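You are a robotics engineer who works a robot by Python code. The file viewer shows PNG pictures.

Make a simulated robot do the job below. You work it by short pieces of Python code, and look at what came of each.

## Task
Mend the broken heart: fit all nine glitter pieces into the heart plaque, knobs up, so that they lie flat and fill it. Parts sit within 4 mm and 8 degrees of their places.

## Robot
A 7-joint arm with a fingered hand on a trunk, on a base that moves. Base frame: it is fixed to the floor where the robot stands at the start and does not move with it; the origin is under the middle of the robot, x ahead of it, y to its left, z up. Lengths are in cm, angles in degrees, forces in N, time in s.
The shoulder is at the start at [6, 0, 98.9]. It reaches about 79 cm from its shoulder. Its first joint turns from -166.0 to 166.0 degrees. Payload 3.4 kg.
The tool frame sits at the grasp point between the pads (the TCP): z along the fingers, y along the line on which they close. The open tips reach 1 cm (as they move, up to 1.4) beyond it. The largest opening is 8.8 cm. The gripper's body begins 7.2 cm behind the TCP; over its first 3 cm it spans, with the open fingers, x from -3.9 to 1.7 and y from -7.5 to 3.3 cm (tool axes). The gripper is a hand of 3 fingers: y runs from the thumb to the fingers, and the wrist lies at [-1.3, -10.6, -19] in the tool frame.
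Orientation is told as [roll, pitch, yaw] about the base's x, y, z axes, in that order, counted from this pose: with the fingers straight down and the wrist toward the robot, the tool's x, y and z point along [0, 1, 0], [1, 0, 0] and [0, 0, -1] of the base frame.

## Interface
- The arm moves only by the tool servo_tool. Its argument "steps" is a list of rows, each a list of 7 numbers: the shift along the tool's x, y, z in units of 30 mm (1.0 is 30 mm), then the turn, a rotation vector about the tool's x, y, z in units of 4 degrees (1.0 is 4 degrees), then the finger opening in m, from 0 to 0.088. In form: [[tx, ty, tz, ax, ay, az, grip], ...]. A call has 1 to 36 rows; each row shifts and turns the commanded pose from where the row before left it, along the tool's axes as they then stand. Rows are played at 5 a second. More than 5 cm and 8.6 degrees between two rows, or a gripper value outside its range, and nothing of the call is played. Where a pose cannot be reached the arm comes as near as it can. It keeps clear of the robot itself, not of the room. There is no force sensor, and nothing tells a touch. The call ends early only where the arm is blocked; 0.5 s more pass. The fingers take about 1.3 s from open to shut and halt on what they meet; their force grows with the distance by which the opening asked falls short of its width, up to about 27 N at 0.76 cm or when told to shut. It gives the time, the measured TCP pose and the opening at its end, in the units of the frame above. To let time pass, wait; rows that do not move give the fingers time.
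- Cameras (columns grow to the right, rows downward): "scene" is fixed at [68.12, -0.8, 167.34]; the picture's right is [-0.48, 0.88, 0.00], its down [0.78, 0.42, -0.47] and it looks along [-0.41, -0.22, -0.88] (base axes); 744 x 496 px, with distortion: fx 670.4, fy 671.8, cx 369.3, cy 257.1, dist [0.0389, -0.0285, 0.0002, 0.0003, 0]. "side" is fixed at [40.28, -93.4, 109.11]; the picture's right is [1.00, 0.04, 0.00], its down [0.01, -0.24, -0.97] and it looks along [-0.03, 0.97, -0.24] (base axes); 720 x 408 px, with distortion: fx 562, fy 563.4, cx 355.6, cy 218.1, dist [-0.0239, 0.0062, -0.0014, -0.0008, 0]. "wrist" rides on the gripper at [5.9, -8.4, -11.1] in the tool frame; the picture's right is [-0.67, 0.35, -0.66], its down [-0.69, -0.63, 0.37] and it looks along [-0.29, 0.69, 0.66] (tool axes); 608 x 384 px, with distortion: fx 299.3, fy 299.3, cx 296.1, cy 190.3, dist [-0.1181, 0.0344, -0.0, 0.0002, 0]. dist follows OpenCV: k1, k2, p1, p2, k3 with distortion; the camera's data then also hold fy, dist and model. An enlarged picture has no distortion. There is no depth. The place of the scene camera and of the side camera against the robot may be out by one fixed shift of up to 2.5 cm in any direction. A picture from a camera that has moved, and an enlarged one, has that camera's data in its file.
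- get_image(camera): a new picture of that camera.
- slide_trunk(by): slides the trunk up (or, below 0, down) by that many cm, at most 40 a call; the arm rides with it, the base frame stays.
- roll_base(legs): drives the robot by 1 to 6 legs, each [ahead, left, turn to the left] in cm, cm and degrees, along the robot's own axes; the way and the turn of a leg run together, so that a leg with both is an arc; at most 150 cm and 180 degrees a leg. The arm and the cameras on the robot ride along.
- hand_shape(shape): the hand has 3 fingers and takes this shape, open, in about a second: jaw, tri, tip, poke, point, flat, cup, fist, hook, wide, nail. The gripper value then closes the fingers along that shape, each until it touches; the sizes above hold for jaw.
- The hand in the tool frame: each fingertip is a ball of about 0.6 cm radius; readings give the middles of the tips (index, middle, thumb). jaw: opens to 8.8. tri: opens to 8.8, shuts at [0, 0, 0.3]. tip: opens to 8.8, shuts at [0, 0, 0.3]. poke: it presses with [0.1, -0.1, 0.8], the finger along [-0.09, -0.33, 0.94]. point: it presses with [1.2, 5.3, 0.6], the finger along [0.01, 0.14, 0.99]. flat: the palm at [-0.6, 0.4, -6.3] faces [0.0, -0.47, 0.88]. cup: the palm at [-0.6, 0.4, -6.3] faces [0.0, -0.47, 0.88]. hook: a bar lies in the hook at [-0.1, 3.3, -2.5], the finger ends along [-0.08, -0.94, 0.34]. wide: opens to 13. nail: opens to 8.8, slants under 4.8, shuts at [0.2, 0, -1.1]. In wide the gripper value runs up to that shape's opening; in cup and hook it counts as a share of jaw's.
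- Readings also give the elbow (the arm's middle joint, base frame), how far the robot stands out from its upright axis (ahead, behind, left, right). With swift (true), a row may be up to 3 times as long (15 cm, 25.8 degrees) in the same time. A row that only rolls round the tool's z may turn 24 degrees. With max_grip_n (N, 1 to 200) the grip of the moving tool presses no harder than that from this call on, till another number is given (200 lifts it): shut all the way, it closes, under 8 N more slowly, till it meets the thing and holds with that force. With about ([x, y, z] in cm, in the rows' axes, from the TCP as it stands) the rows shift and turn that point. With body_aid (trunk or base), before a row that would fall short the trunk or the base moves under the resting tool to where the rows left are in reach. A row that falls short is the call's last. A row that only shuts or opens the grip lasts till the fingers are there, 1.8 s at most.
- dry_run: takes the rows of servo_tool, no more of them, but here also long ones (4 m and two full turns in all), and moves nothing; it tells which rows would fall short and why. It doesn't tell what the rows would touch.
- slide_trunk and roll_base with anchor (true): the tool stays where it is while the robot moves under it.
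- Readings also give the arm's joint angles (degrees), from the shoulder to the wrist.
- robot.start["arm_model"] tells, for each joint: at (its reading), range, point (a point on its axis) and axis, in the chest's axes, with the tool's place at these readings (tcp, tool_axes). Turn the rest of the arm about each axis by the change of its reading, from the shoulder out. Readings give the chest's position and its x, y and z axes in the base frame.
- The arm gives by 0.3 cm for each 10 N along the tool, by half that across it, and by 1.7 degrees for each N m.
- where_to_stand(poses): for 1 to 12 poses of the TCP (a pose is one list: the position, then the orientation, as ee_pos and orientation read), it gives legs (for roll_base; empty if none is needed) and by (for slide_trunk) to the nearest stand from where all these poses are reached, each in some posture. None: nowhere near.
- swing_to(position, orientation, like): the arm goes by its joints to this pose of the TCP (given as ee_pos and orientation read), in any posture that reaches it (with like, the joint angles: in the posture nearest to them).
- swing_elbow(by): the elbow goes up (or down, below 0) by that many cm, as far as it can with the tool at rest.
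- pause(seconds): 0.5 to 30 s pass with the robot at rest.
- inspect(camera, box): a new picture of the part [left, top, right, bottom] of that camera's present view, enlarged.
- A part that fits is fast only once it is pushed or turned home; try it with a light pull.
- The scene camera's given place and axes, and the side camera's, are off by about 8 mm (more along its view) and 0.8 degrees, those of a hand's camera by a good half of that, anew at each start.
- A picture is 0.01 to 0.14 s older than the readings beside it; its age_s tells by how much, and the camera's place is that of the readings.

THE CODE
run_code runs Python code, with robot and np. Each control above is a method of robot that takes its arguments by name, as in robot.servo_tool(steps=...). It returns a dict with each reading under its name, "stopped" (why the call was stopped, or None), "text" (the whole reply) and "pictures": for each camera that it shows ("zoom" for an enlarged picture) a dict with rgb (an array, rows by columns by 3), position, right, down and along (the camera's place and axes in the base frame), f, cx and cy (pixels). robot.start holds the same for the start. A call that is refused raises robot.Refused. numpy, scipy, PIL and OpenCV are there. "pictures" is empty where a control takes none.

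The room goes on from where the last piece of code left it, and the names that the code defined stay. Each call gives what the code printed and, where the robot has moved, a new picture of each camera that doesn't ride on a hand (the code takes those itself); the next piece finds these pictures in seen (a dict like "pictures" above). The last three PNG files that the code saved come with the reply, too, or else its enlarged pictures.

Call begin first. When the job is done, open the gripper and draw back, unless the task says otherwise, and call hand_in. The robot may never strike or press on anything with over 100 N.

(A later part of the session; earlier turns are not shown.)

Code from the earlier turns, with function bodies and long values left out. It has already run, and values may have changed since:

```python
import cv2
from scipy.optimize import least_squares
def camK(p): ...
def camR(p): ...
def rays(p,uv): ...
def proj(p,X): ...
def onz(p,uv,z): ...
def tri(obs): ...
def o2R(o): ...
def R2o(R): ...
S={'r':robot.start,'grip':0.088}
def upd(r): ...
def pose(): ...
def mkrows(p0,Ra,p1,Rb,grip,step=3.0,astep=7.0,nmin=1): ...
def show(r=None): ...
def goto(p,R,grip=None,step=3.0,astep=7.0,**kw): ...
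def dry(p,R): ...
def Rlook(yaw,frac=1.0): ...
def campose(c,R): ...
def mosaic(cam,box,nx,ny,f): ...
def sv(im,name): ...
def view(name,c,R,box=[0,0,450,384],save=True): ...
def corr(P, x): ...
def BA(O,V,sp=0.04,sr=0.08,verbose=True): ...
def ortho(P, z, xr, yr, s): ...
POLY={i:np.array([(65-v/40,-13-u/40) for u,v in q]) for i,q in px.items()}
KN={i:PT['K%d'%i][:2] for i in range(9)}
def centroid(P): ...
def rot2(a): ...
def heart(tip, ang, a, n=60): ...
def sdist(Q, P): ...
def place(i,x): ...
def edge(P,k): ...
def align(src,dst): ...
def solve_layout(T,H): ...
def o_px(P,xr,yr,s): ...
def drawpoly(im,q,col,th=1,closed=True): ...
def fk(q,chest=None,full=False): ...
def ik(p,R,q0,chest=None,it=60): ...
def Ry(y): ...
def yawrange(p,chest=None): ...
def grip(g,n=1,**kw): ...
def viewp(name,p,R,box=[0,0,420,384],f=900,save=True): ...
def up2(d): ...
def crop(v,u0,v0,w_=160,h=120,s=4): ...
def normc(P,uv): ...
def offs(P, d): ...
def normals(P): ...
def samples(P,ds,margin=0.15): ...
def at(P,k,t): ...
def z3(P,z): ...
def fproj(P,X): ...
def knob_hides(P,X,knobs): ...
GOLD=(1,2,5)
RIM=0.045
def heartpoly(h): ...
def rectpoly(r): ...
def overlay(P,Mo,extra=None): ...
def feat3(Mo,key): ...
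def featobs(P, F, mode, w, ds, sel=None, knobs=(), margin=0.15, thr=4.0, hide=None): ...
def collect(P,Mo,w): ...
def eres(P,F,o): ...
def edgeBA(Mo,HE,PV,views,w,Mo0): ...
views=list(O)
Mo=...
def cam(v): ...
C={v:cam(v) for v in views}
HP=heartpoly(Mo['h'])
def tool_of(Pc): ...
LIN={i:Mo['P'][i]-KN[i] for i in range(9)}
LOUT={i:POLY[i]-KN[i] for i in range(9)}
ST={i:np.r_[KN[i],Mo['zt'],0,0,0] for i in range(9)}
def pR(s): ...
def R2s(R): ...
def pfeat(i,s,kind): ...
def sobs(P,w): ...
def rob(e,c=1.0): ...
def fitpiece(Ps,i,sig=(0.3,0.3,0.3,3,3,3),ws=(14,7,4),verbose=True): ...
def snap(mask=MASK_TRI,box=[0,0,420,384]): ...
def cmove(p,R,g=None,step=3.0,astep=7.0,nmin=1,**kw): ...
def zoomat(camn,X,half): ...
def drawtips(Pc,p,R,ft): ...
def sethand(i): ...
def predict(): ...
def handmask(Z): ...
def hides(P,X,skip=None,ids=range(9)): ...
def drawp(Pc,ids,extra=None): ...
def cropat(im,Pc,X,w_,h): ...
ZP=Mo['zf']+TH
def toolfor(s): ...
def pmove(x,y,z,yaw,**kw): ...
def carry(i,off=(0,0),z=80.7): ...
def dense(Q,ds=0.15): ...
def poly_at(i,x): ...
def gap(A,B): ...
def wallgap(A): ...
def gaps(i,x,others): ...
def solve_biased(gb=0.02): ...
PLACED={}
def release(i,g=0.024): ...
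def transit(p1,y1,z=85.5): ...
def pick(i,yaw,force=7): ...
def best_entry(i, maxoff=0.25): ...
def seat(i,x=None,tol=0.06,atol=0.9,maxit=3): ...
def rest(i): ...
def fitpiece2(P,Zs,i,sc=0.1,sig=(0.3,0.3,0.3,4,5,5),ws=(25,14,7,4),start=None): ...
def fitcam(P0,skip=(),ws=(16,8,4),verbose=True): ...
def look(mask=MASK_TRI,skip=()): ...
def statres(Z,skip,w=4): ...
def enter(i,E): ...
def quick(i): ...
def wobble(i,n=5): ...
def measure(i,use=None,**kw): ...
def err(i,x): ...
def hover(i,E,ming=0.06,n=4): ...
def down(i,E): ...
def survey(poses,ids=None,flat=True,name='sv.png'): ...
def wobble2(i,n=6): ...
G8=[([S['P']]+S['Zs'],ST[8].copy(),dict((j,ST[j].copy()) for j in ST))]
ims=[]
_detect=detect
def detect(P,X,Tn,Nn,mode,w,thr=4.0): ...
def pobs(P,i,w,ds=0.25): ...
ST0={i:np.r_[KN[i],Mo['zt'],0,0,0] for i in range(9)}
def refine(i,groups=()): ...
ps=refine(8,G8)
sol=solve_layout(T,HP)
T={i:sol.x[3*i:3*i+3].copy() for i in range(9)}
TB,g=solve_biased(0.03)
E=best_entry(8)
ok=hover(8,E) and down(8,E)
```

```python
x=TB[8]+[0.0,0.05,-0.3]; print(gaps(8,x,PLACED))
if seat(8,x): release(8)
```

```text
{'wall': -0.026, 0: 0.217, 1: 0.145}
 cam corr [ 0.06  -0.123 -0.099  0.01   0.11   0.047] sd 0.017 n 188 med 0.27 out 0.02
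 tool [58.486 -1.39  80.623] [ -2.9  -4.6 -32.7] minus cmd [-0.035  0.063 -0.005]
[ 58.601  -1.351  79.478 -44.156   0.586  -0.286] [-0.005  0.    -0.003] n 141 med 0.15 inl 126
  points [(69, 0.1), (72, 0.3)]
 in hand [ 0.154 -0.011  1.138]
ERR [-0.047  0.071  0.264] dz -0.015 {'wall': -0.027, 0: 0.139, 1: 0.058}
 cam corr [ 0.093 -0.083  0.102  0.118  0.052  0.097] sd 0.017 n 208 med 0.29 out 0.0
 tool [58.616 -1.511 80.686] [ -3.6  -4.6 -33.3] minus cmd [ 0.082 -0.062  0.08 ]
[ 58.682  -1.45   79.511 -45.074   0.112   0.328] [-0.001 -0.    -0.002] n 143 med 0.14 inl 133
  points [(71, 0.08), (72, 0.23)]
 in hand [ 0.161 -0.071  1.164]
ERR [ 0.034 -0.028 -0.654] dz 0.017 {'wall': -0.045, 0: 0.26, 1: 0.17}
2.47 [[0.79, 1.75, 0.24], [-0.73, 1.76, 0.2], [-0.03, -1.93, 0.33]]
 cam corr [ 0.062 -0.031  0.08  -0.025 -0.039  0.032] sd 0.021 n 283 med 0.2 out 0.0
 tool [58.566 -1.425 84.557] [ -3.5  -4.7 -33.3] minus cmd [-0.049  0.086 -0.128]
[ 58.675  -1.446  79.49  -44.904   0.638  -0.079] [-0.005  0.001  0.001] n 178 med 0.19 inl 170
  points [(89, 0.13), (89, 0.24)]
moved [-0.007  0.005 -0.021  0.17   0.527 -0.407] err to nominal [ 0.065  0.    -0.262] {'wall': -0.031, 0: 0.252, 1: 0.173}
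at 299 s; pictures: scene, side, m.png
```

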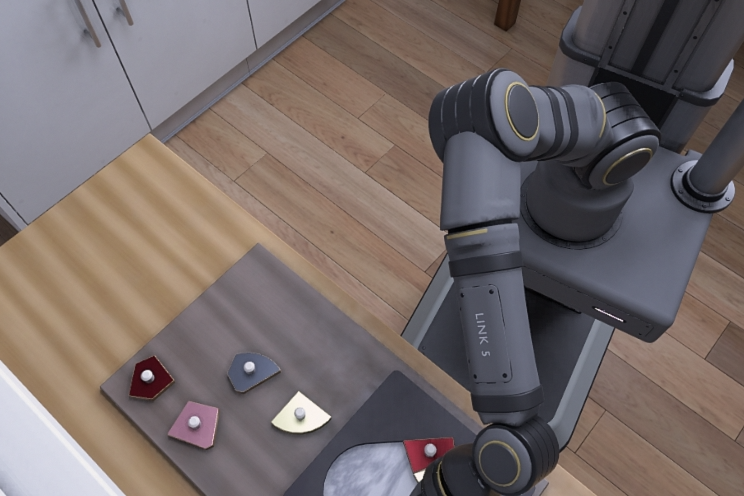

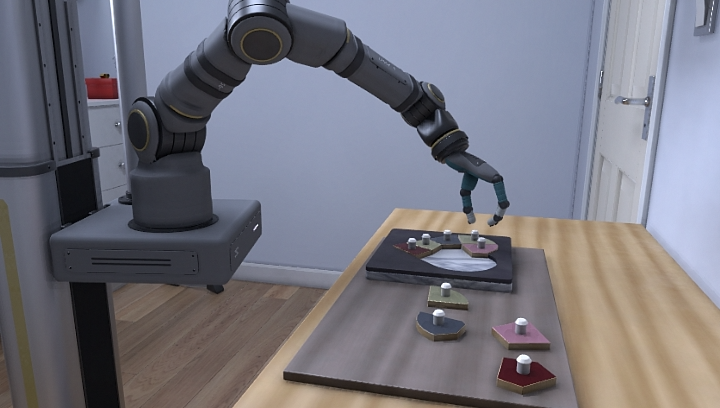

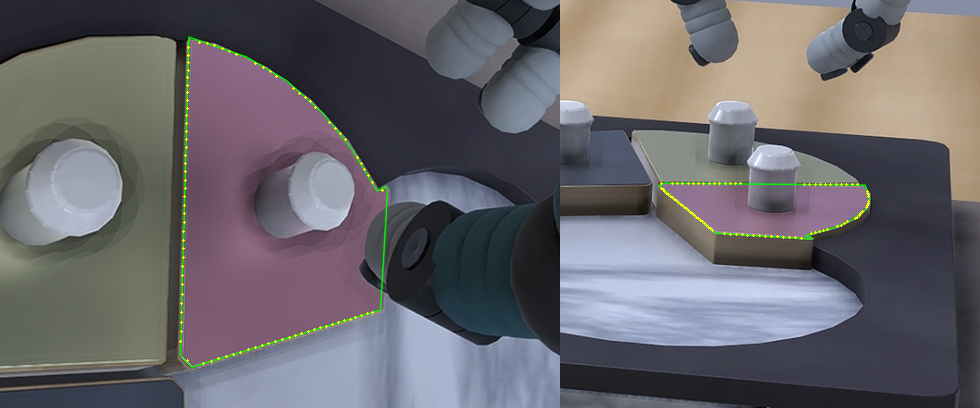

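```python
rest(8)
pick(4,-105,force=4)
```

```text
t 304.6 [48.5, -28.49, 81.32] [-0.2, 0.3, -104.7] open 2.4 J [-122.9, -57.3, -126.1, 82.2, -83.1, 81.2, 119.6] elb [20.64, -17.75, 111.43] stop None
 cam corr [ 0.055 -0.019 -0.098  0.086  0.032  0.006] sd 0.026 n 193 med 0.32 out 0.04
 tool [ 48.487 -28.58   81.33 ] [  -0.1    0.2 -104.7] minus cmd [ 0.027 -0.06   0.028]
 piece 4 [ 48.463 -28.68   78.101   0.577   0.002  -0.   ] sd [0.01 0.01 0.   0.18 0.02 0.02] n 86 med 0.48 out 0.0
 shift [ 0.003 -0.004 -0.001]
 cam corr [ 0.055  0.004 -0.026 -0.004  0.025  0.021] sd 0.023 n 173 med 0.37 out 0.03
 tool [ 48.451 -28.633  79.222] [   0.1   -0.1 -105.2] minus cmd [-0.01  -0.112 -0.08 ]
0.36 [[0.75, 0.84, 0.36], [-0.77, 0.86, 0.36], [0.02, -1.01, 0.36]]
 in hand [0.044 0.153 1.201]
0.4 [[0.8, 0.83, 0.29], [-0.76, 0.84, 0.31], [-0.1, -1.03, 0.28]]
 cam corr [ 0.085  0.022  0.043  0.131  0.063 -0.026] sd 0.029 n 134 med 0.31 out 0.15
 tool [ 48.539 -28.479  81.31 ] [   0.1   -0.2 -105.1] minus cmd [0.078 0.041 0.008]
[ 48.57  -28.491  80.184   6.729   2.911  -0.894] [-0.019  0.021  0.001] n 174 med 0.33 inl 139
  points [(73, 0.33), (79, 0.25), (22, 0.52)]
 in hand [0.056 0.015 1.127]
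at 313 s; pictures: scene, side, m.png
```

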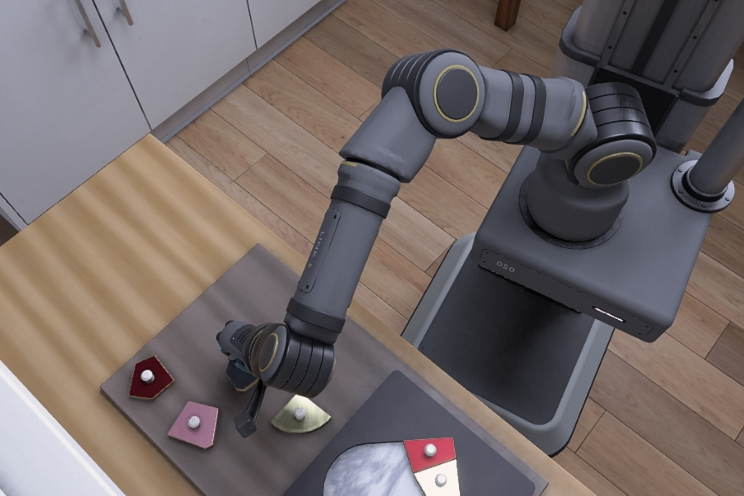

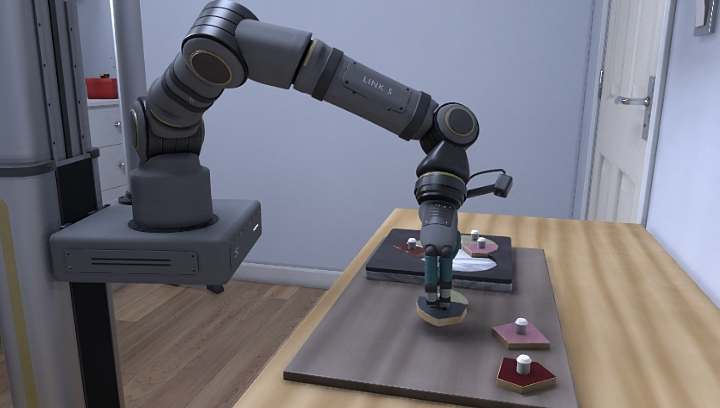

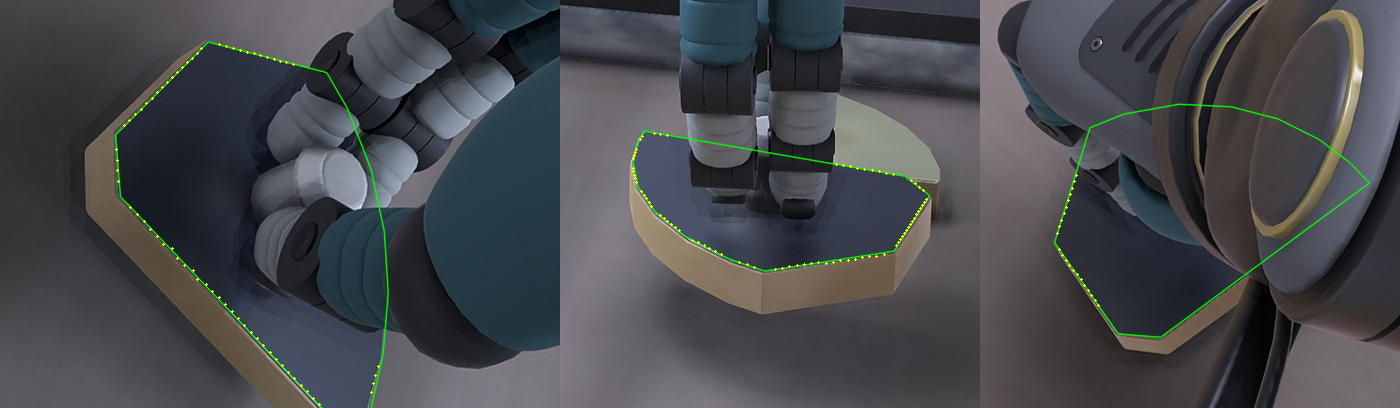

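```python
E=best_entry(4)
carry(4,E[:2]-T[4][:2],z=80.9)
measure(4,ws=(25,14,7,4))
ok=hover(4,E) and down(4,E); print(ok)
```

```text
entry [ 57.329  -7.152 160.168] [-0.25  0.    0.  ] {'wall': 0.17, 8: 0.209}
t 322.6 [57.29, -7.24, 82.1] [0.6, -3.4, 48.3] open 0.41 J [-116.5, -71.5, -106.8, 82.0, -37.4, 46.6, -50.5] elb [20.26, -20.67, 106.19] stop None
[[0.69, 0.87, 0.36], [-0.76, 0.84, 0.31], [-0.04, -1.08, 0.35]]
 cam corr [ 0.075 -0.021  0.09  -0.06   0.025  0.025] sd 0.017 n 358 med 0.33 out 0.0
 tool [57.141 -7.255 82.078] [ 0.5 -3.6 48.3] minus cmd [-0.177 -0.008  0.054]
[ 57.211  -7.125  80.838 158.134   0.515   0.528] [-0.003 -0.    -0.002] n 162 med 0.39 inl 132
  points [(74, 0.57), (83, 0.33), (5, 1.84)]
 in hand [0.023 0.068 1.245]
 cam corr [ 0.049 -0.024 -0.045 -0.022  0.037 -0.094] sd 0.017 n 356 med 0.3 out 0.01
 tool [57.267 -7.323 81.839] [-0.4 -3.2 50.4] minus cmd [ 0.017 -0.05   0.051]
[ 57.337  -7.217  80.615 160.207  -0.365  -0.052] [-0.001 -0.001 -0.001] n 163 med 0.46 inl 132
  points [(74, 0.66), (83, 0.35), (6, 1.1)]
 in hand [0.023 0.06  1.229]
HOVER [ 0.008 -0.065  0.039] tilt [-0.365 -0.052] {'wall': 0.112, 8: 0.271}
 cam corr [ 0.015 -0.023  0.031  0.005  0.012  0.019] sd 0.016 n 347 med 0.28 out 0.0
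 tool [57.273 -7.181 81.244] [-0.2 -3.8 50.4] minus cmd [0.014 0.086 0.028]
[ 57.352  -7.057  80.021 160.225   0.339  -0.135] [ 0.    -0.001  0.   ] n 162 med 0.56 inl 126
  points [(74, 0.71), (83, 0.35), (5, 1.66)]
 in hand [0.022 0.063 1.23 ]
DOWN dz 0.028 [0.023 0.095 0.057] tilt [ 0.339 -0.135] {'wall': 0.218, 8: 0.11}
 cam corr [ 0.028  0.037 -0.026 -0.016 -0.038 -0.049] sd 0.015 n 349 med 0.29 out 0.01
 tool [57.165 -7.247 80.755] [-0.  -3.4 50.4] minus cmd [-0.088  0.021 -0.103]
[ 57.236  -7.127  79.522 160.2     0.112   0.279] [-0.001 -0.    -0.   ] n 161 med 0.53 inl 126
  points [(73, 0.75), (83, 0.39), (5, 1.81)]
 in hand [0.022 0.066 1.239]
DOWN dz -0.111 [-0.093  0.025  0.031] tilt [0.112 0.279] {'wall': 0.246, 8: 0.198}
True
at 328 s; pictures: scene, side, m.png
```

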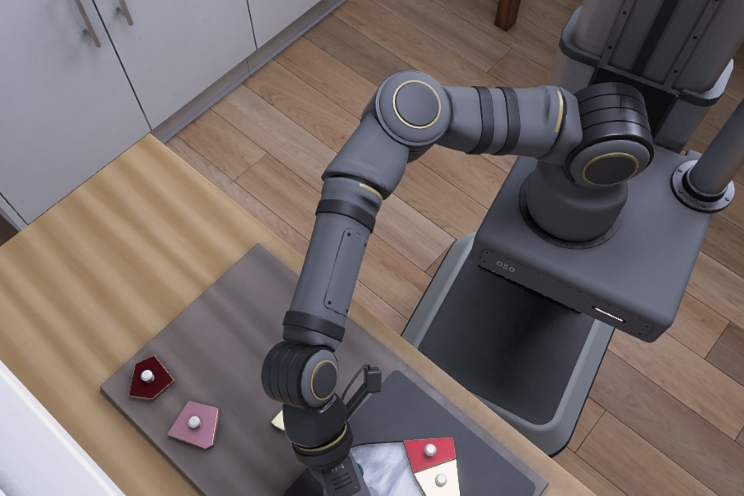

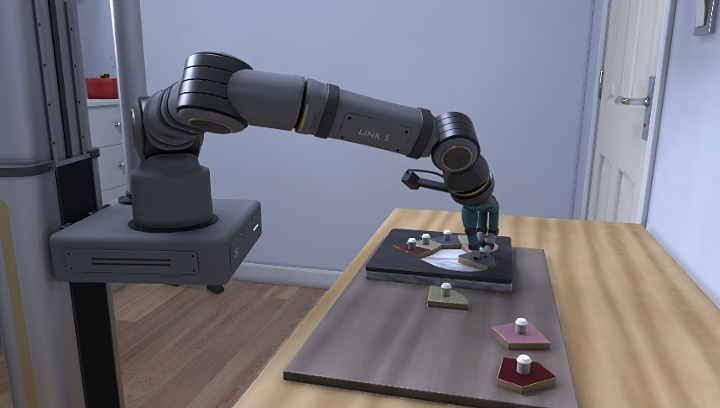

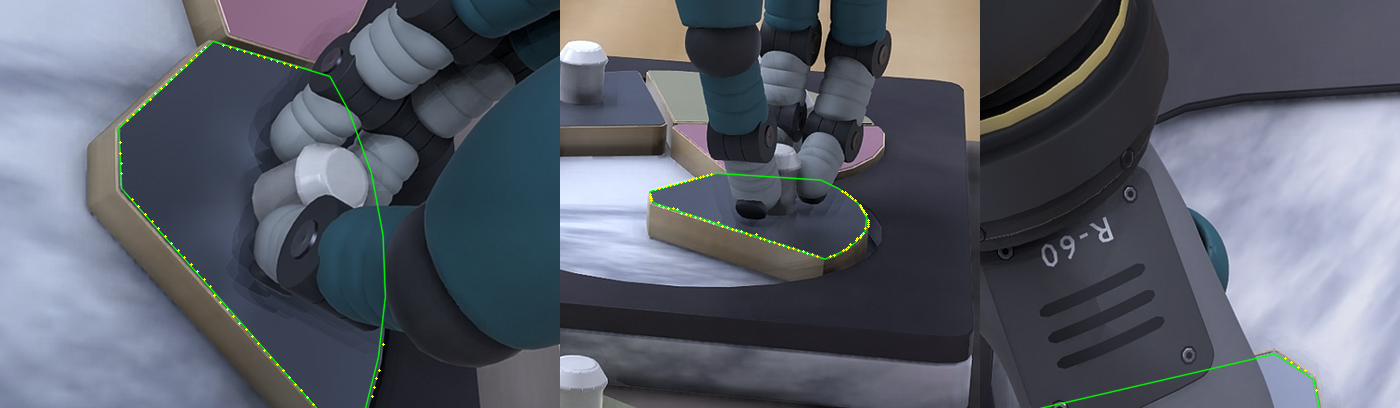

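```python
x=TB[4]+[0.01,0.02,0]; print(gaps(4,x,PLACED))
if seat(4,x): release(4)
```

```text
{'wall': 0.006, 8: 0.151}
 cam corr [-0.015 -0.063  0.043 -0.062  0.064 -0.04 ] sd 0.016 n 345 med 0.31 out 0.0
 tool [57.57  -7.222 80.713] [-0.4 -3.2 50.4] minus cmd [0.059 0.028 0.017]
[ 57.6    -7.095  79.525 160.169   0.119   0.316] [-0.001 -0.001 -0.001] n 161 med 0.58 inl 117
  points [(74, 0.88), (83, 0.45), (4, 3.11)]
 in hand [0.067 0.052 1.192]
ERR [0.011 0.037 0.001] dz 0.031 {'wall': -0.005, 8: 0.113}
2.23 [[0.82, 1.81, 0.38], [-0.78, 1.83, 0.27], [-0.01, -1.9, 0.28]]
 cam corr [ 0.133  0.006 -0.044 -0.015  0.068 -0.083] sd 0.02 n 389 med 0.31 out 0.0
 tool [57.58  -7.269 84.722] [-0.5 -3.2 50.4] minus cmd [ 0.01  -0.046  0.01 ]
[ 57.587  -7.106  79.499 160.354   0.125  -0.397] [-0.001 -0.002 -0.004] n 190 med 0.35 inl 155
  points [(93, 0.5), (94, 0.3), (3, 0.73)]
moved [-0.014 -0.012 -0.025  0.185  0.006 -0.713] err to nominal [0.051 0.015 0.091] {'wall': 0.01, 8: 0.122}
at 334 s; pictures: scene, side, m.png
```

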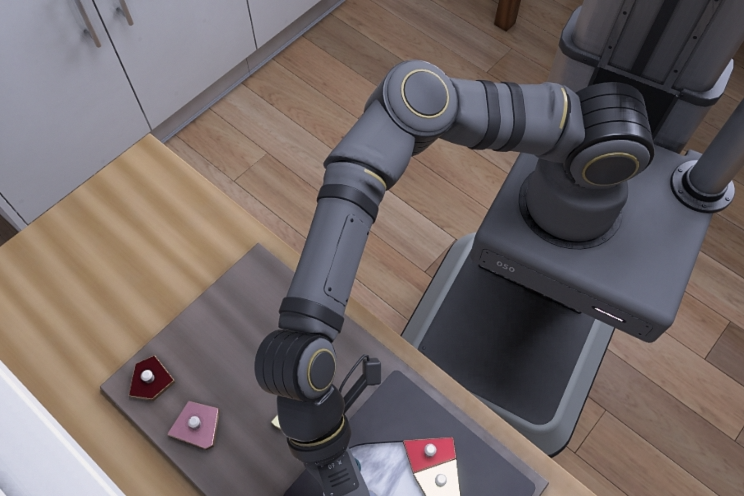

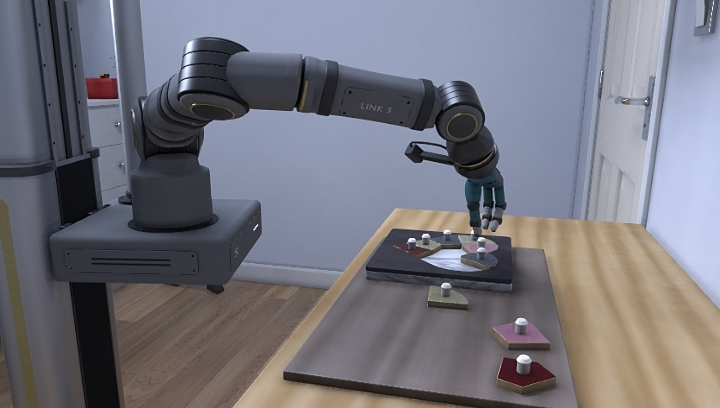

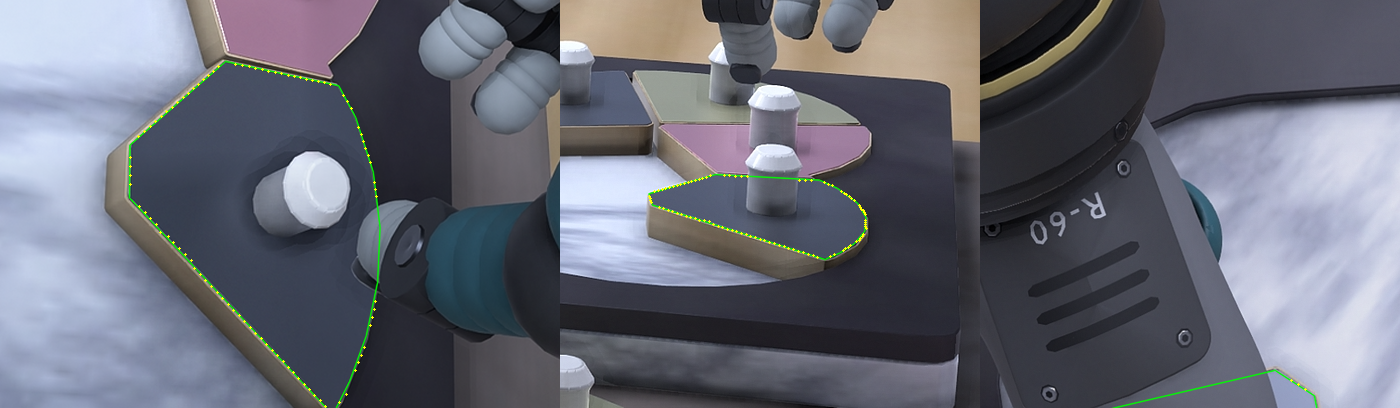

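```python
rest(4)
pick(5,55,force=4)
```

```text
t 338.5 [50.51, -19.55, 81.32] [0.2, -0.5, 54.7] open 2.23 J [-103.5, -73.2, -106.9, 77.4, -33.3, 61.7, -71.5] elb [14.82, -23.68, 105.59] stop None
 cam corr [ 0.101 -0.011  0.102 -0.016  0.053  0.113] sd 0.024 n 404 med 0.33 out 0.01
 tool [ 50.38  -19.544  81.343] [ 0.  -0.4 54.6] minus cmd [-0.068  0.054  0.041]
 piece 5 [ 50.52  -19.461  78.101  -0.031  -0.001   0.001] sd [0.01 0.01 0.   0.3  0.02 0.02] n 89 med 0.23 out 0.0
 shift [ 0.019 -0.008 -0.001]
 cam corr [ 0.07   0.101 -0.028 -0.068 -0.005  0.004] sd 0.022 n 341 med 0.33 out 0.03
 tool [ 50.425 -19.577  79.295] [-0.2  0.2 55.1] minus cmd [-0.022  0.022 -0.007]
0.45 [[0.7, 0.81, 0.39], [-0.82, 0.85, 0.33], [-0.02, -1.14, 0.34]]
 in hand [-0.008  0.153  1.193]
0.44 [[0.7, 0.81, 0.39], [-0.82, 0.85, 0.33], [-0.03, -1.02, 0.32]]
 cam corr [ 0.067 -0.057  0.002 -0.039 -0.028  0.037] sd 0.026 n 351 med 0.33 out 0.01
 tool [ 50.378 -19.632  81.187] [-0.2  0.2 55.2] minus cmd [-0.048 -0.055 -0.108]
[ 50.409 -19.611  80.039  -0.371  -0.331   2.312] [-0.016  0.002 -0.001] n 198 med 0.52 inl 154
  points [(81, 0.51), (87, 0.4), (30, 1.13)]
 in hand [-0.024  0.048  1.147]
at 346 s; pictures: scene, side, m.png
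```

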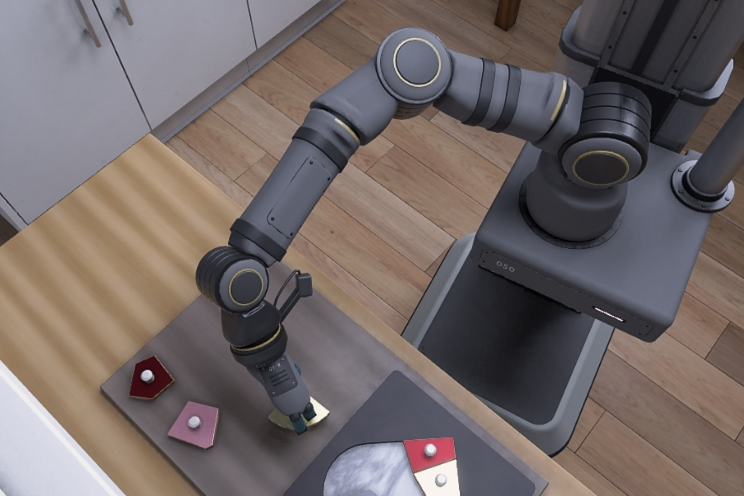

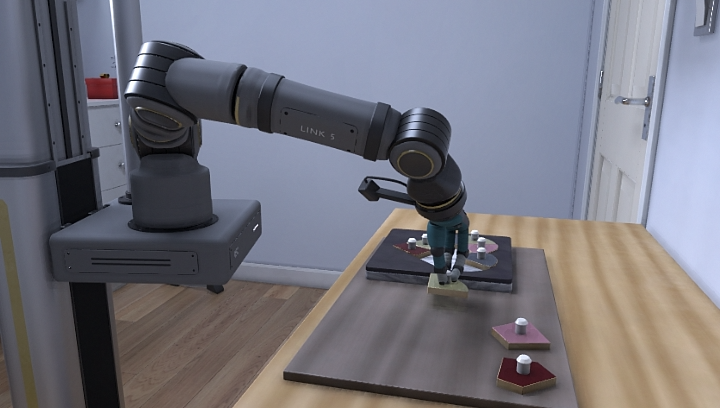

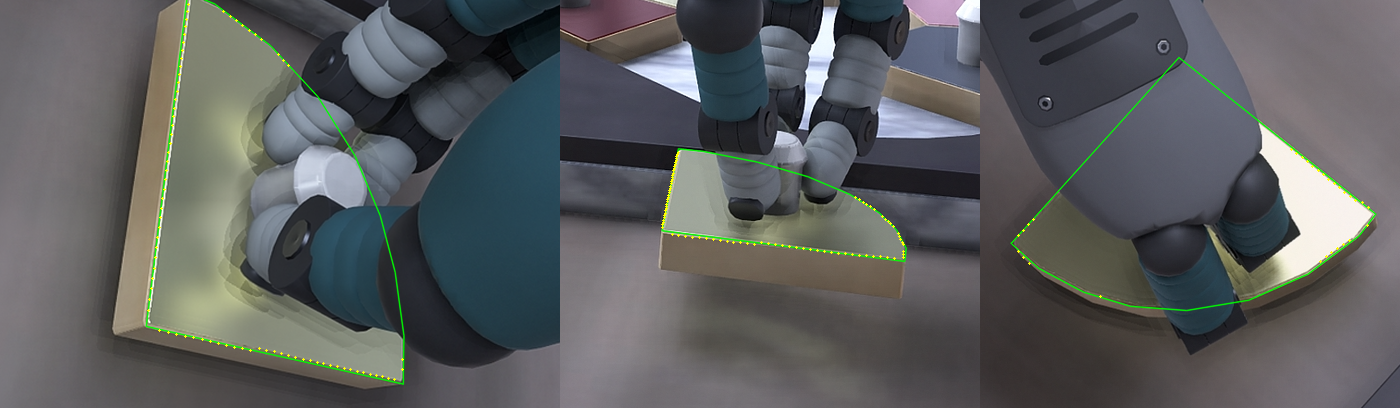

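```python
E=best_entry(5)
carry(5,E[:2]-T[5][:2],z=80.9)
measure(5,ws=(25,14,7,4))
ok=hover(5,E); print(ok)
```

```text
entry [  54.067  -10.189 -129.659] [-0.026  0.148  0.   ] {'wall': 0.126, 4: 0.153}
t 354.2 [54.37, -9.87, 82.13] [-2.1, -1.2, -74.3] open 0.38 J [-140.7, -53.0, -123.7, 91.5, -85.5, 78.6, 116.6] elb [24.8, -11.6, 113.24] stop None
[[0.81, 0.77, 0.43], [-0.82, 0.85, 0.33], [-0.03, -1.02, 0.32]]
 cam corr [-0.01   0.113 -0.148  0.068 -0.023  0.014] sd 0.015 n 259 med 0.3 out 0.03
 tool [54.365 -9.944 82.084] [ -2.   -1.2 -74.3] minus cmd [0.259 0.156 0.039]
[  54.329  -10.049   80.891 -128.069    2.137    2.384] [-0.001  0.     0.003] n 131 med 0.3 inl 125
  points [(81, 0.28), (41, 0.33), (9, 1.74)]
 in hand [-0.02   0.067  1.199]
 cam corr [-0.039  0.019 -0.119  0.096 -0.029  0.01 ] sd 0.015 n 257 med 0.27 out 0.04
 tool [ 54.036 -10.076  81.731] [ -0.5  -3.7 -75.8] minus cmd [-0.02  -0.037 -0.01 ]
[  54.045  -10.229   80.536 -129.48     0.183    0.116] [ 0.    -0.001  0.003] n 131 med 0.31 inl 123
  points [(81, 0.18), (41, 0.38), (9, 1.72)]
 in hand [-0.02   0.071  1.206]
HOVER [-0.022 -0.039  0.18 ] tilt [0.183 0.116] {'wall': 0.077, 4: 0.185}
True
at 356 s; pictures: scene, side, m.png
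```

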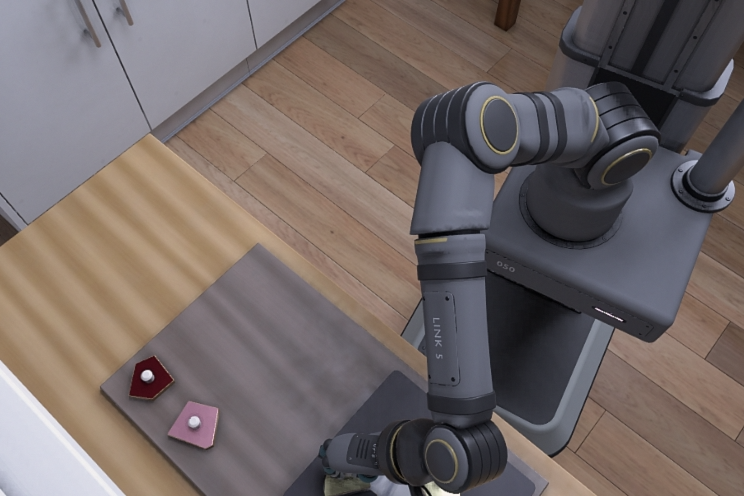

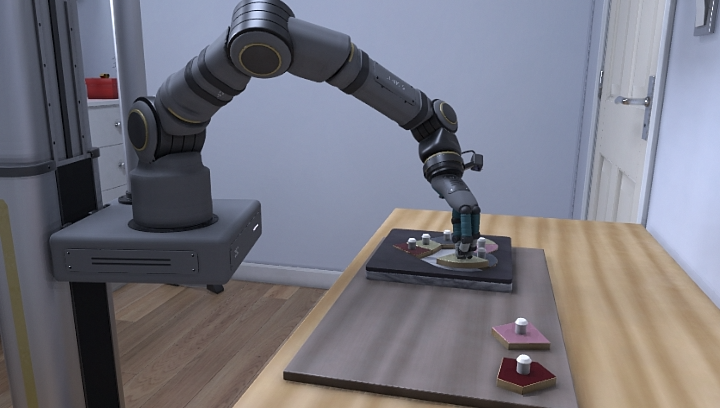

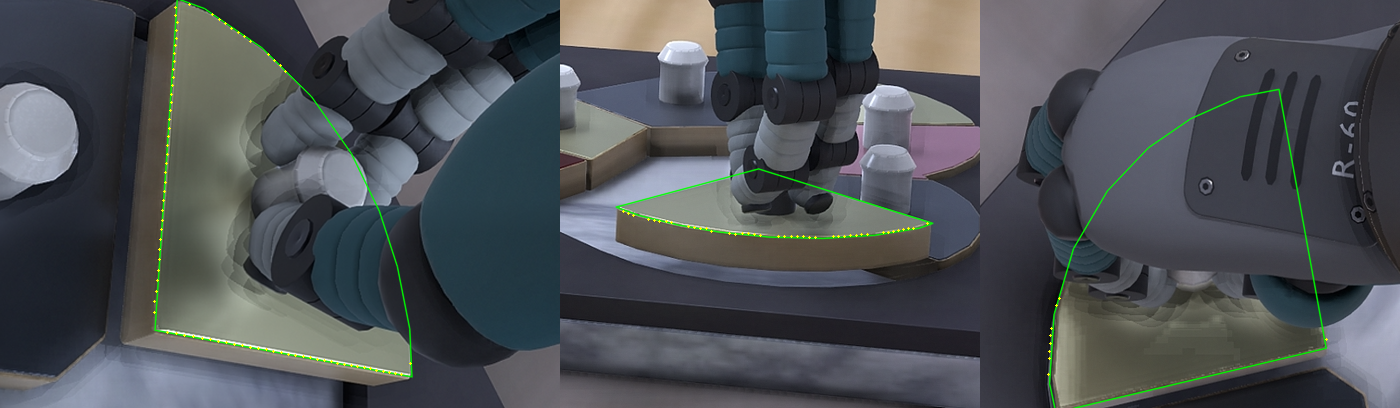

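```python
if down(5,E):
    x=TB[5]+[0.03,0.0,0.2]; print(gaps(5,x,PLACED),gaps(7,TB[7],{**PLACED,5:x}))
    if seat(5,x): release(5)
```

```text
cam corr [ 0.026 -0.062  0.033 -0.005 -0.067 -0.023] sd 0.014 n 267 med 0.3 out 0.04
 tool [ 54.026 -10.034  81.257] [ -0.4  -4.2 -76.3] minus cmd [-0.031 -0.     0.066]
[  54.054  -10.162   80.087 -129.607    0.415   -0.515] [-0.     0.003 -0.001] n 138 med 0.29 inl 121
  points [(81, 0.3), (41, 0.19), (16, 2.18)]
 in hand [0.004 0.047 1.176]
DOWN dz 0.093 [-0.013  0.027  0.053] tilt [ 0.415 -0.515] {'wall': 0.13, 4: 0.142}
 cam corr [-0.017  0.11   0.044  0.047 -0.047  0.006] sd 0.013 n 268 med 0.31 out 0.03
 tool [ 54.102 -10.072  80.911] [ -0.8  -4.4 -76.3] minus cmd [ 0.053 -0.022  0.109]
[  54.104  -10.166   79.772 -128.613    0.34     3.391] [ 0.001  0.002 -0.001] n 149 med 0.28 inl 138
  points [(79, 0.33), (41, 0.17), (29, 0.37)]
 in hand [-0.006  0.007  1.142]
DOWN dz 0.139 [0.037 0.023 1.046] tilt [0.34  3.391] {'wall': 0.126, 4: 0.049}
at 359 s; pictures: scene, side, m.png
```

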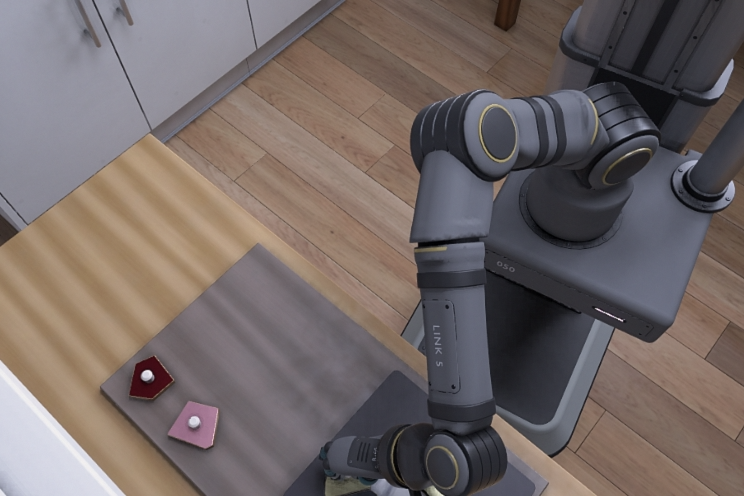

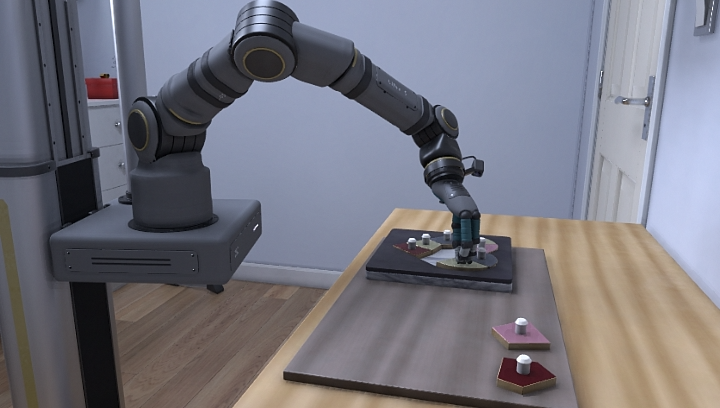

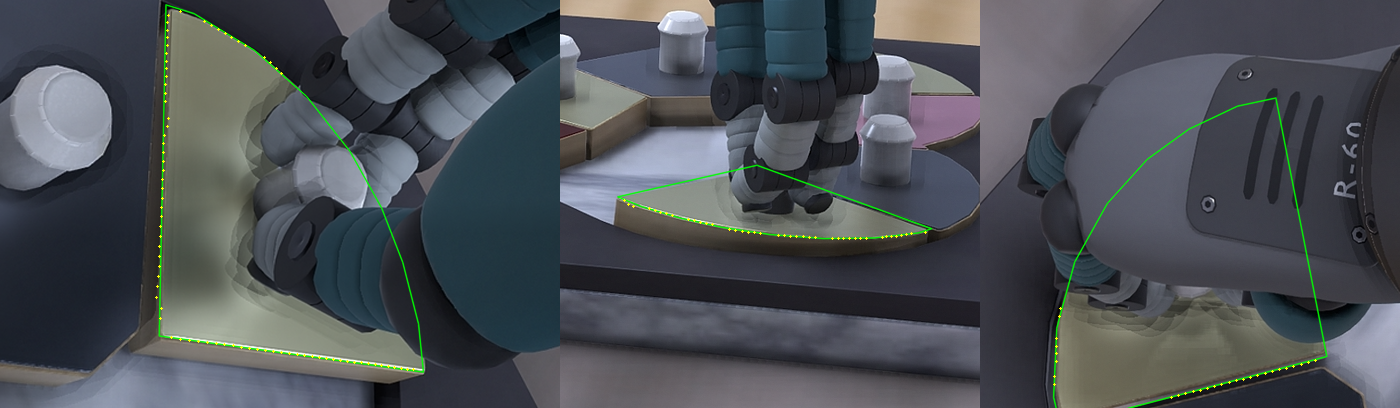

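```python
Z=S['Zs'][0]; Zc=S['Zs'][1]; P=S['P']
def ov(Q,i):
    im=Q['rgb'].copy(); drawpoly(im,fproj(Q,pfeat(i,ST[i],'out')),(0,255,0)); drawpoly(im,fproj(Q,pfeat(i,ST[i],'bot')),(0,255,255)); drawpoly(im,fproj(Q,feat3(Mo,('hr',))),(255,0,255)); return im
c=pfeat(5,ST[5],'out'); print(c)
def gam(im,g=0.6): return ((im/255.)**g*255).astype(np.uint8)
rows=[]
for f in (lambda Q:gam(Q['rgb']),lambda Q:gam(ov(Q,5))):
    rows.append(np.hstack([cv2.resize(cropat(f(Q),Q,c[8],160,120),None,fx=3,fy=3,interpolation=cv2.INTER_CUBIC) for Q in (P,Z,Zc)]))
sv(np.vstack(rows),'c.png')
```

```text
[[ 58.054 -11.04   79.503]
 [ 57.636 -11.448  79.525]
 [ 56.424 -12.082  79.593]
 [ 55.093 -12.42   79.67 ]
 [ 53.735 -12.411  79.751]
 [ 52.545 -12.115  79.823]
 [ 51.582 -11.642  79.883]
 [ 50.675 -10.964  79.941]
 [ 50.136 -10.323  79.976]
 [ 54.232  -6.843  79.754]]
at 359 s; pictures: c.png
```

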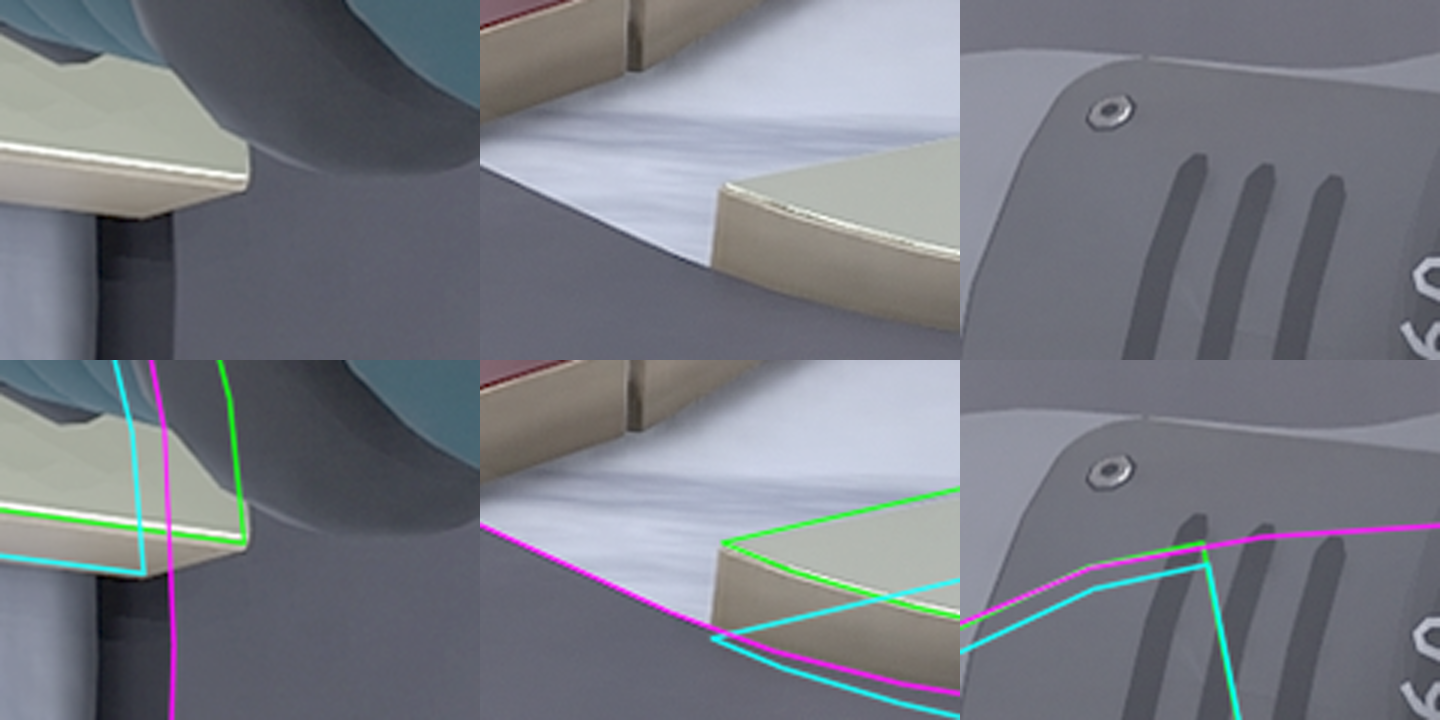

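```python
pmove(E[0],E[1],ST[5][2],E[2],nmin=3); measure(5); print(err(5,E),ST[5][2]-ZP,gaps(5,ST[5][[0,1,3]],PLACED))
pmove(E[0],E[1],ZP+0.1,E[2],nmin=2); measure(5); print(err(5,E),ST[5][2]-ZP,gaps(5,ST[5][[0,1,3]],PLACED))
```

```text
cam corr [-0.027 -0.024 -0.022 -0.044 -0.097  0.11 ] sd 0.013 n 264 med 0.28 out 0.03
 tool [ 53.98  -10.03   80.852] [  2.2  -5.7 -77.5] minus cmd [-0.021  0.055 -0.056]
[  54.089  -10.094   79.732 -127.784    1.758   -2.808] [ 0.002  0.004 -0.003] n 155 med 0.4 inl 117
  points [(81, 0.3), (41, 0.22), (33, 1.09)]
 in hand [ 0.047 -0.021  1.122]
[0.023 0.095 1.875] 0.23883270302088988 {'wall': 0.126, 4: -0.035}
 cam corr [ 0.085  0.044 -0.097 -0.023 -0.099  0.026] sd 0.013 n 268 med 0.28 out 0.01
 tool [ 54.053 -10.088  80.717] [ -0.7  -6.6 -79.2] minus cmd [ 0.036 -0.003  0.007]
[  54.131  -10.134   79.588 -130.343    1.782   -1.264] [ 0.001  0.003 -0.002] n 148 med 0.38 inl 118
  points [(81, 0.18), (41, 0.26), (26, 0.79)]
 in hand [ 0.08  -0.067  1.126]
[ 0.064  0.055 -0.684] 0.09494539947573344 {'wall': 0.125, 4: 0.042}
at 362 s; pictures: scene, side, m.png
```

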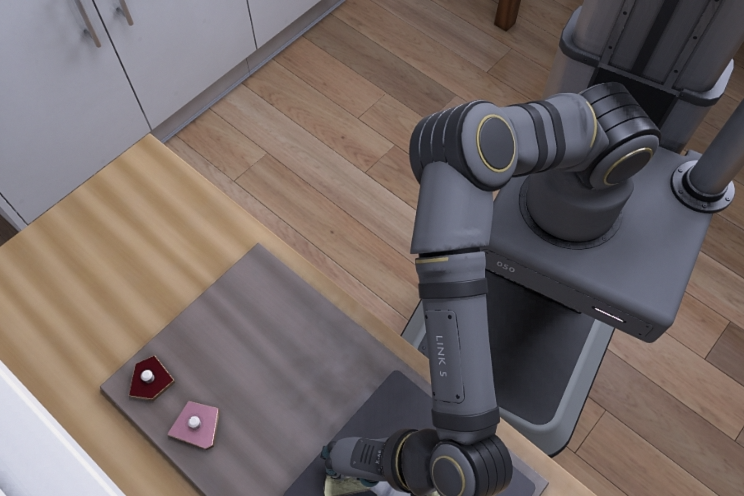

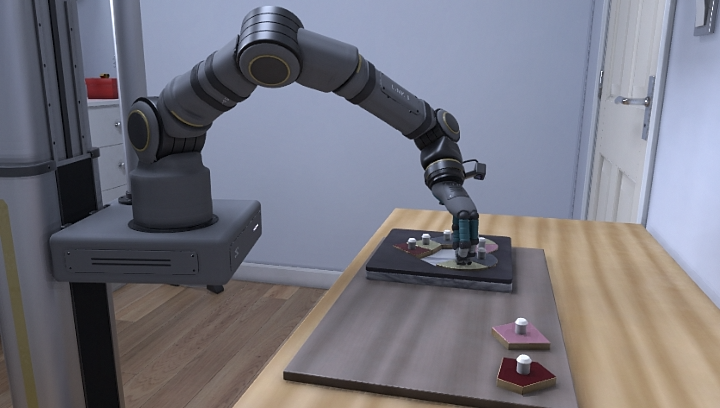

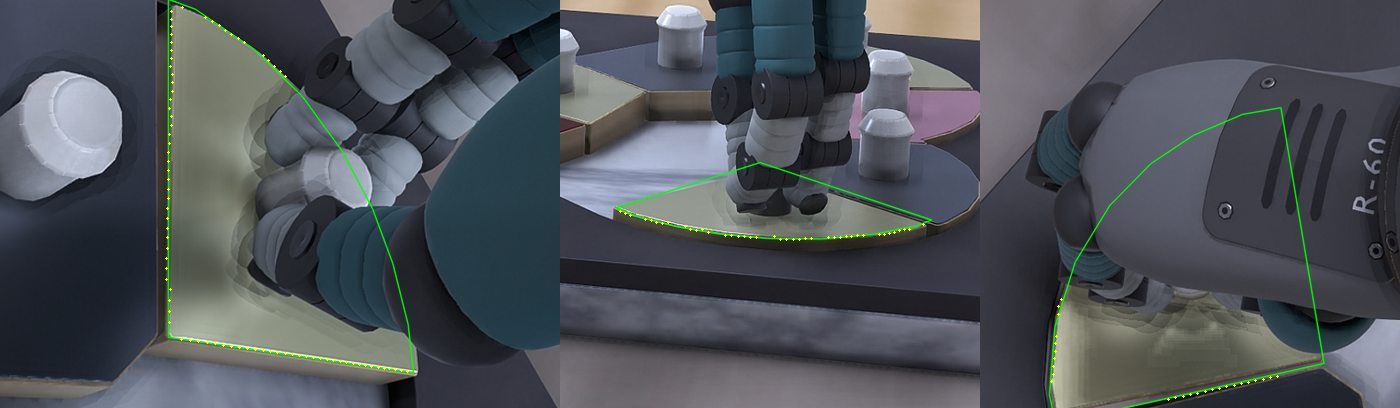

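```python
x=TB[5]+[0.03,0.0,0.2]
pmove(x[0],x[1],ZP+0.04,x[2],nmin=3); pmove(x[0],x[1],ZP-0.06,x[2],nmin=2)
measure(5,sig=(0.3,0.3,0.1,3,1,1)); print(err(5,x),ST[5][2]-ZP,gaps(5,ST[5][[0,1,3]],PLACED))
```

```text
cam corr [ 0.077 -0.022 -0.104  0.026 -0.105 -0.008] sd 0.012 n 262 med 0.26 out 0.01
 tool [ 54.052 -10.216  80.705] [ -2.1  -8.  -77.8] minus cmd [-0.018  0.037  0.145]
[  54.094  -10.311   79.531 -130.102    0.827   -0.253] [ 0.001  0.002 -0.001] n 147 med 0.47 inl 121
  points [(81, 0.37), (41, 0.49), (25, 1.88)]
 in hand [ 0.063 -0.06   1.174]
[-0.029  0.026 -0.643] 0.03799470067411903 {'wall': 0.018, 4: 0.195}
at 364 s; pictures: scene, side, m.png
```

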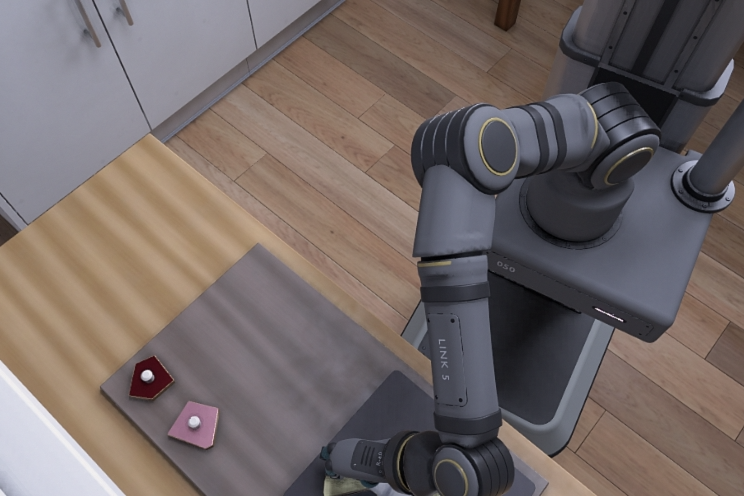

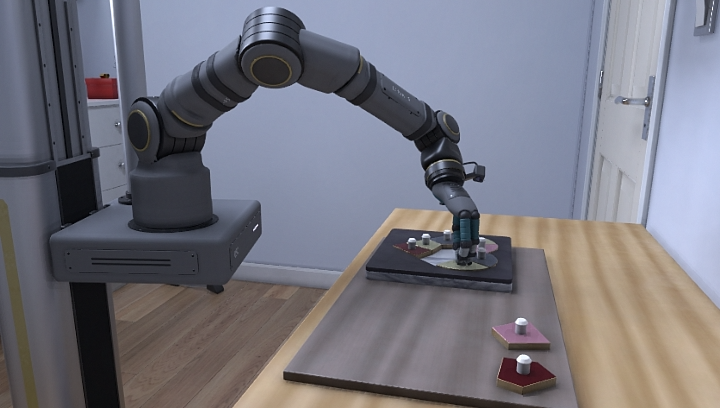

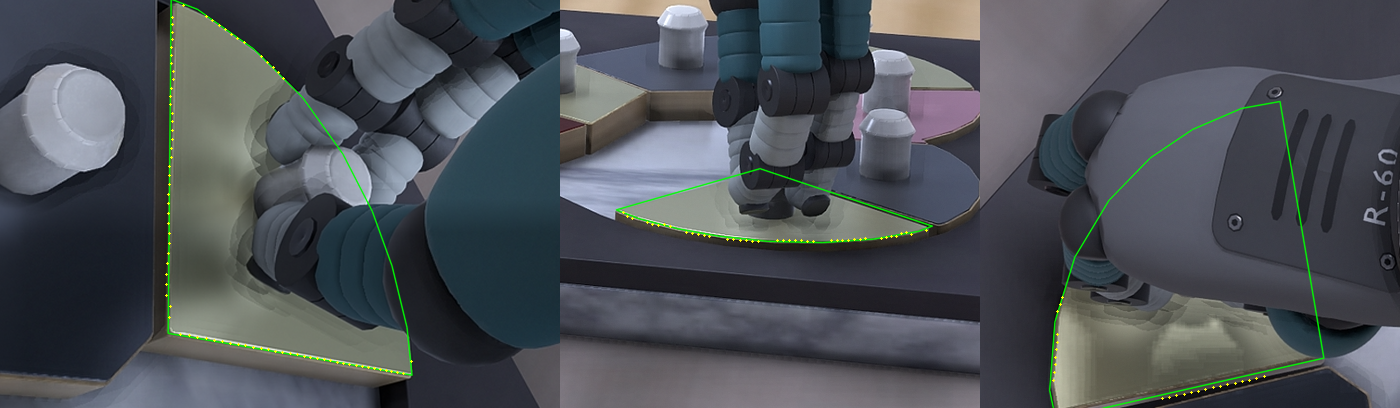

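```python
release(5); print(ST[5]); rest(5)
Ps=survey([((54,-10.5,88),-10),((50,-7,88),-85)])
im=ortho(Ps[1],ZP,(42,64),(-14,8),45)
for i in PLACED: drawpoly(im,o_px(poly_at(i,PLACED[i]),(42,64),(-14,8),45),(0,255,0))
sv(im,'sv2.png')
```

```text
2.44 [[0.69, 1.86, 0.45], [-0.61, 1.82, 0.37], [0.04, -2.0, 0.25]]
 cam corr [ 0.194 -0.008 -0.051 -0.012 -0.043 -0.031] sd 0.018 n 265 med 0.14 out 0.02
 tool [ 54.057 -10.284  84.384] [ -2.3  -8.1 -77.9] minus cmd [ 0.004 -0.07  -0.319]
[  54.029  -10.295   79.49  -130.777    0.502    0.019] [-0.    -0.002  0.001] n 158 med 0.17 inl 147
  points [(93, 0.15), (41, 0.12), (24, 0.79)]
moved [-0.064  0.016 -0.041 -0.675 -0.326  0.272] err to nominal [-0.072  0.002 -0.86 ] {'wall': 0.032, 4: 0.206}
[  54.029  -10.295   79.49  -130.777    0.502    0.019]
 cam corr [ 0.052 -0.112  0.073 -0.071  0.092  0.022] sd 0.031 n 176 med 0.22 out 0.0
 tool [ 53.886 -10.483  88.146] [ -0.3  -0.1 -10. ] minus cmd [-0.114  0.017  0.146]
 cam corr [ 0.036  0.055 -0.014  0.063 -0.046 -0.06 ] sd 0.03 n 205 med 0.12 out 0.0
 tool [50.113 -7.067 88.026] [ -0.2   0.2 -85. ] minus cmd [ 0.113 -0.067  0.026]
 piece 3 [46.919 -2.443 79.494 94.845  0.001 -0.001] sd [0.   0.   0.   0.14 0.02 0.02] n 139 med 0.5 out 0.14
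   change [ 0.014 -0.008  0.001  0.106  0.001 -0.001]
 piece 2 [ 49.494   0.277  79.494 139.735  -0.     -0.001] sd [0.01 0.01 0.   0.23 0.02 0.02] n 102 med 0.46 out 0.0
   change [ 0.044 -0.018  0.     0.435 -0.    -0.001]
 piece 0 [  53.493    2.931   79.494 -169.564   -0.      -0.   ] sd [0.   0.   0.   0.17 0.02 0.02] n 109 med 0.39 out 0.17
   change [ 0.015 -0.026  0.    -0.047 -0.    -0.   ]
 piece 1 [ 58.36    3.165  79.493 110.495  -0.001  -0.002] sd [0.01 0.   0.   0.2  0.02 0.02] n 137 med 0.18 out 0.0
   change [ 0.003  0.    -0.    -0.085 -0.001 -0.001]
 piece 8 [ 58.697  -1.476  79.492 -45.04   -0.001   0.003] sd [0.   0.   0.   0.12 0.02 0.02] n 182 med 0.44 out 0.03
   change [ 0.022 -0.031 -0.001 -0.135 -0.001  0.003]
 piece 4 [ 57.601  -7.099  79.494 160.774  -0.002  -0.001] sd [0.   0.   0.   0.14 0.02 0.02] n 204 med 0.3 out 0.0
   change [ 0.015  0.008  0.     0.42  -0.002 -0.001]
 piece 5 [  54.048  -10.29    79.493 -130.767    0.002    0.002] sd [0.01 0.01 0.   0.17 0.02 0.02] n 218 med 0.36 out 0.0
   change [ 0.019  0.005 -0.     0.01   0.002  0.002]
3 to nominal [-0.059 -0.017  0.046] {'wall': 0.027, 2: 0.153}
2 to nominal [-0.04  -0.025 -0.401] {'wall': 0.069, 3: 0.153, 0: 0.086}
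0 to nominal [-0.085 -0.033  0.369] {'wall': 0.051, 2: 0.086, 1: 0.258, 8: 0.262}
1 to nominal [ 0.005  0.033 -0.076] {'wall': 0.0, 0: 0.258, 8: 0.201}
8 to nominal [ 0.087 -0.031 -0.397] {'wall': -0.058, 0: 0.262, 1: 0.201, 4: 0.074}
4 to nominal [0.066 0.023 0.511] {'wall': 0.0, 8: 0.074, 5: 0.188}
5 to nominal [-0.052  0.007 -0.849] {'wall': 0.042, 4: 0.188}
at 377 s; pictures: scene, side, m.png, sv.png, sv2.png
```

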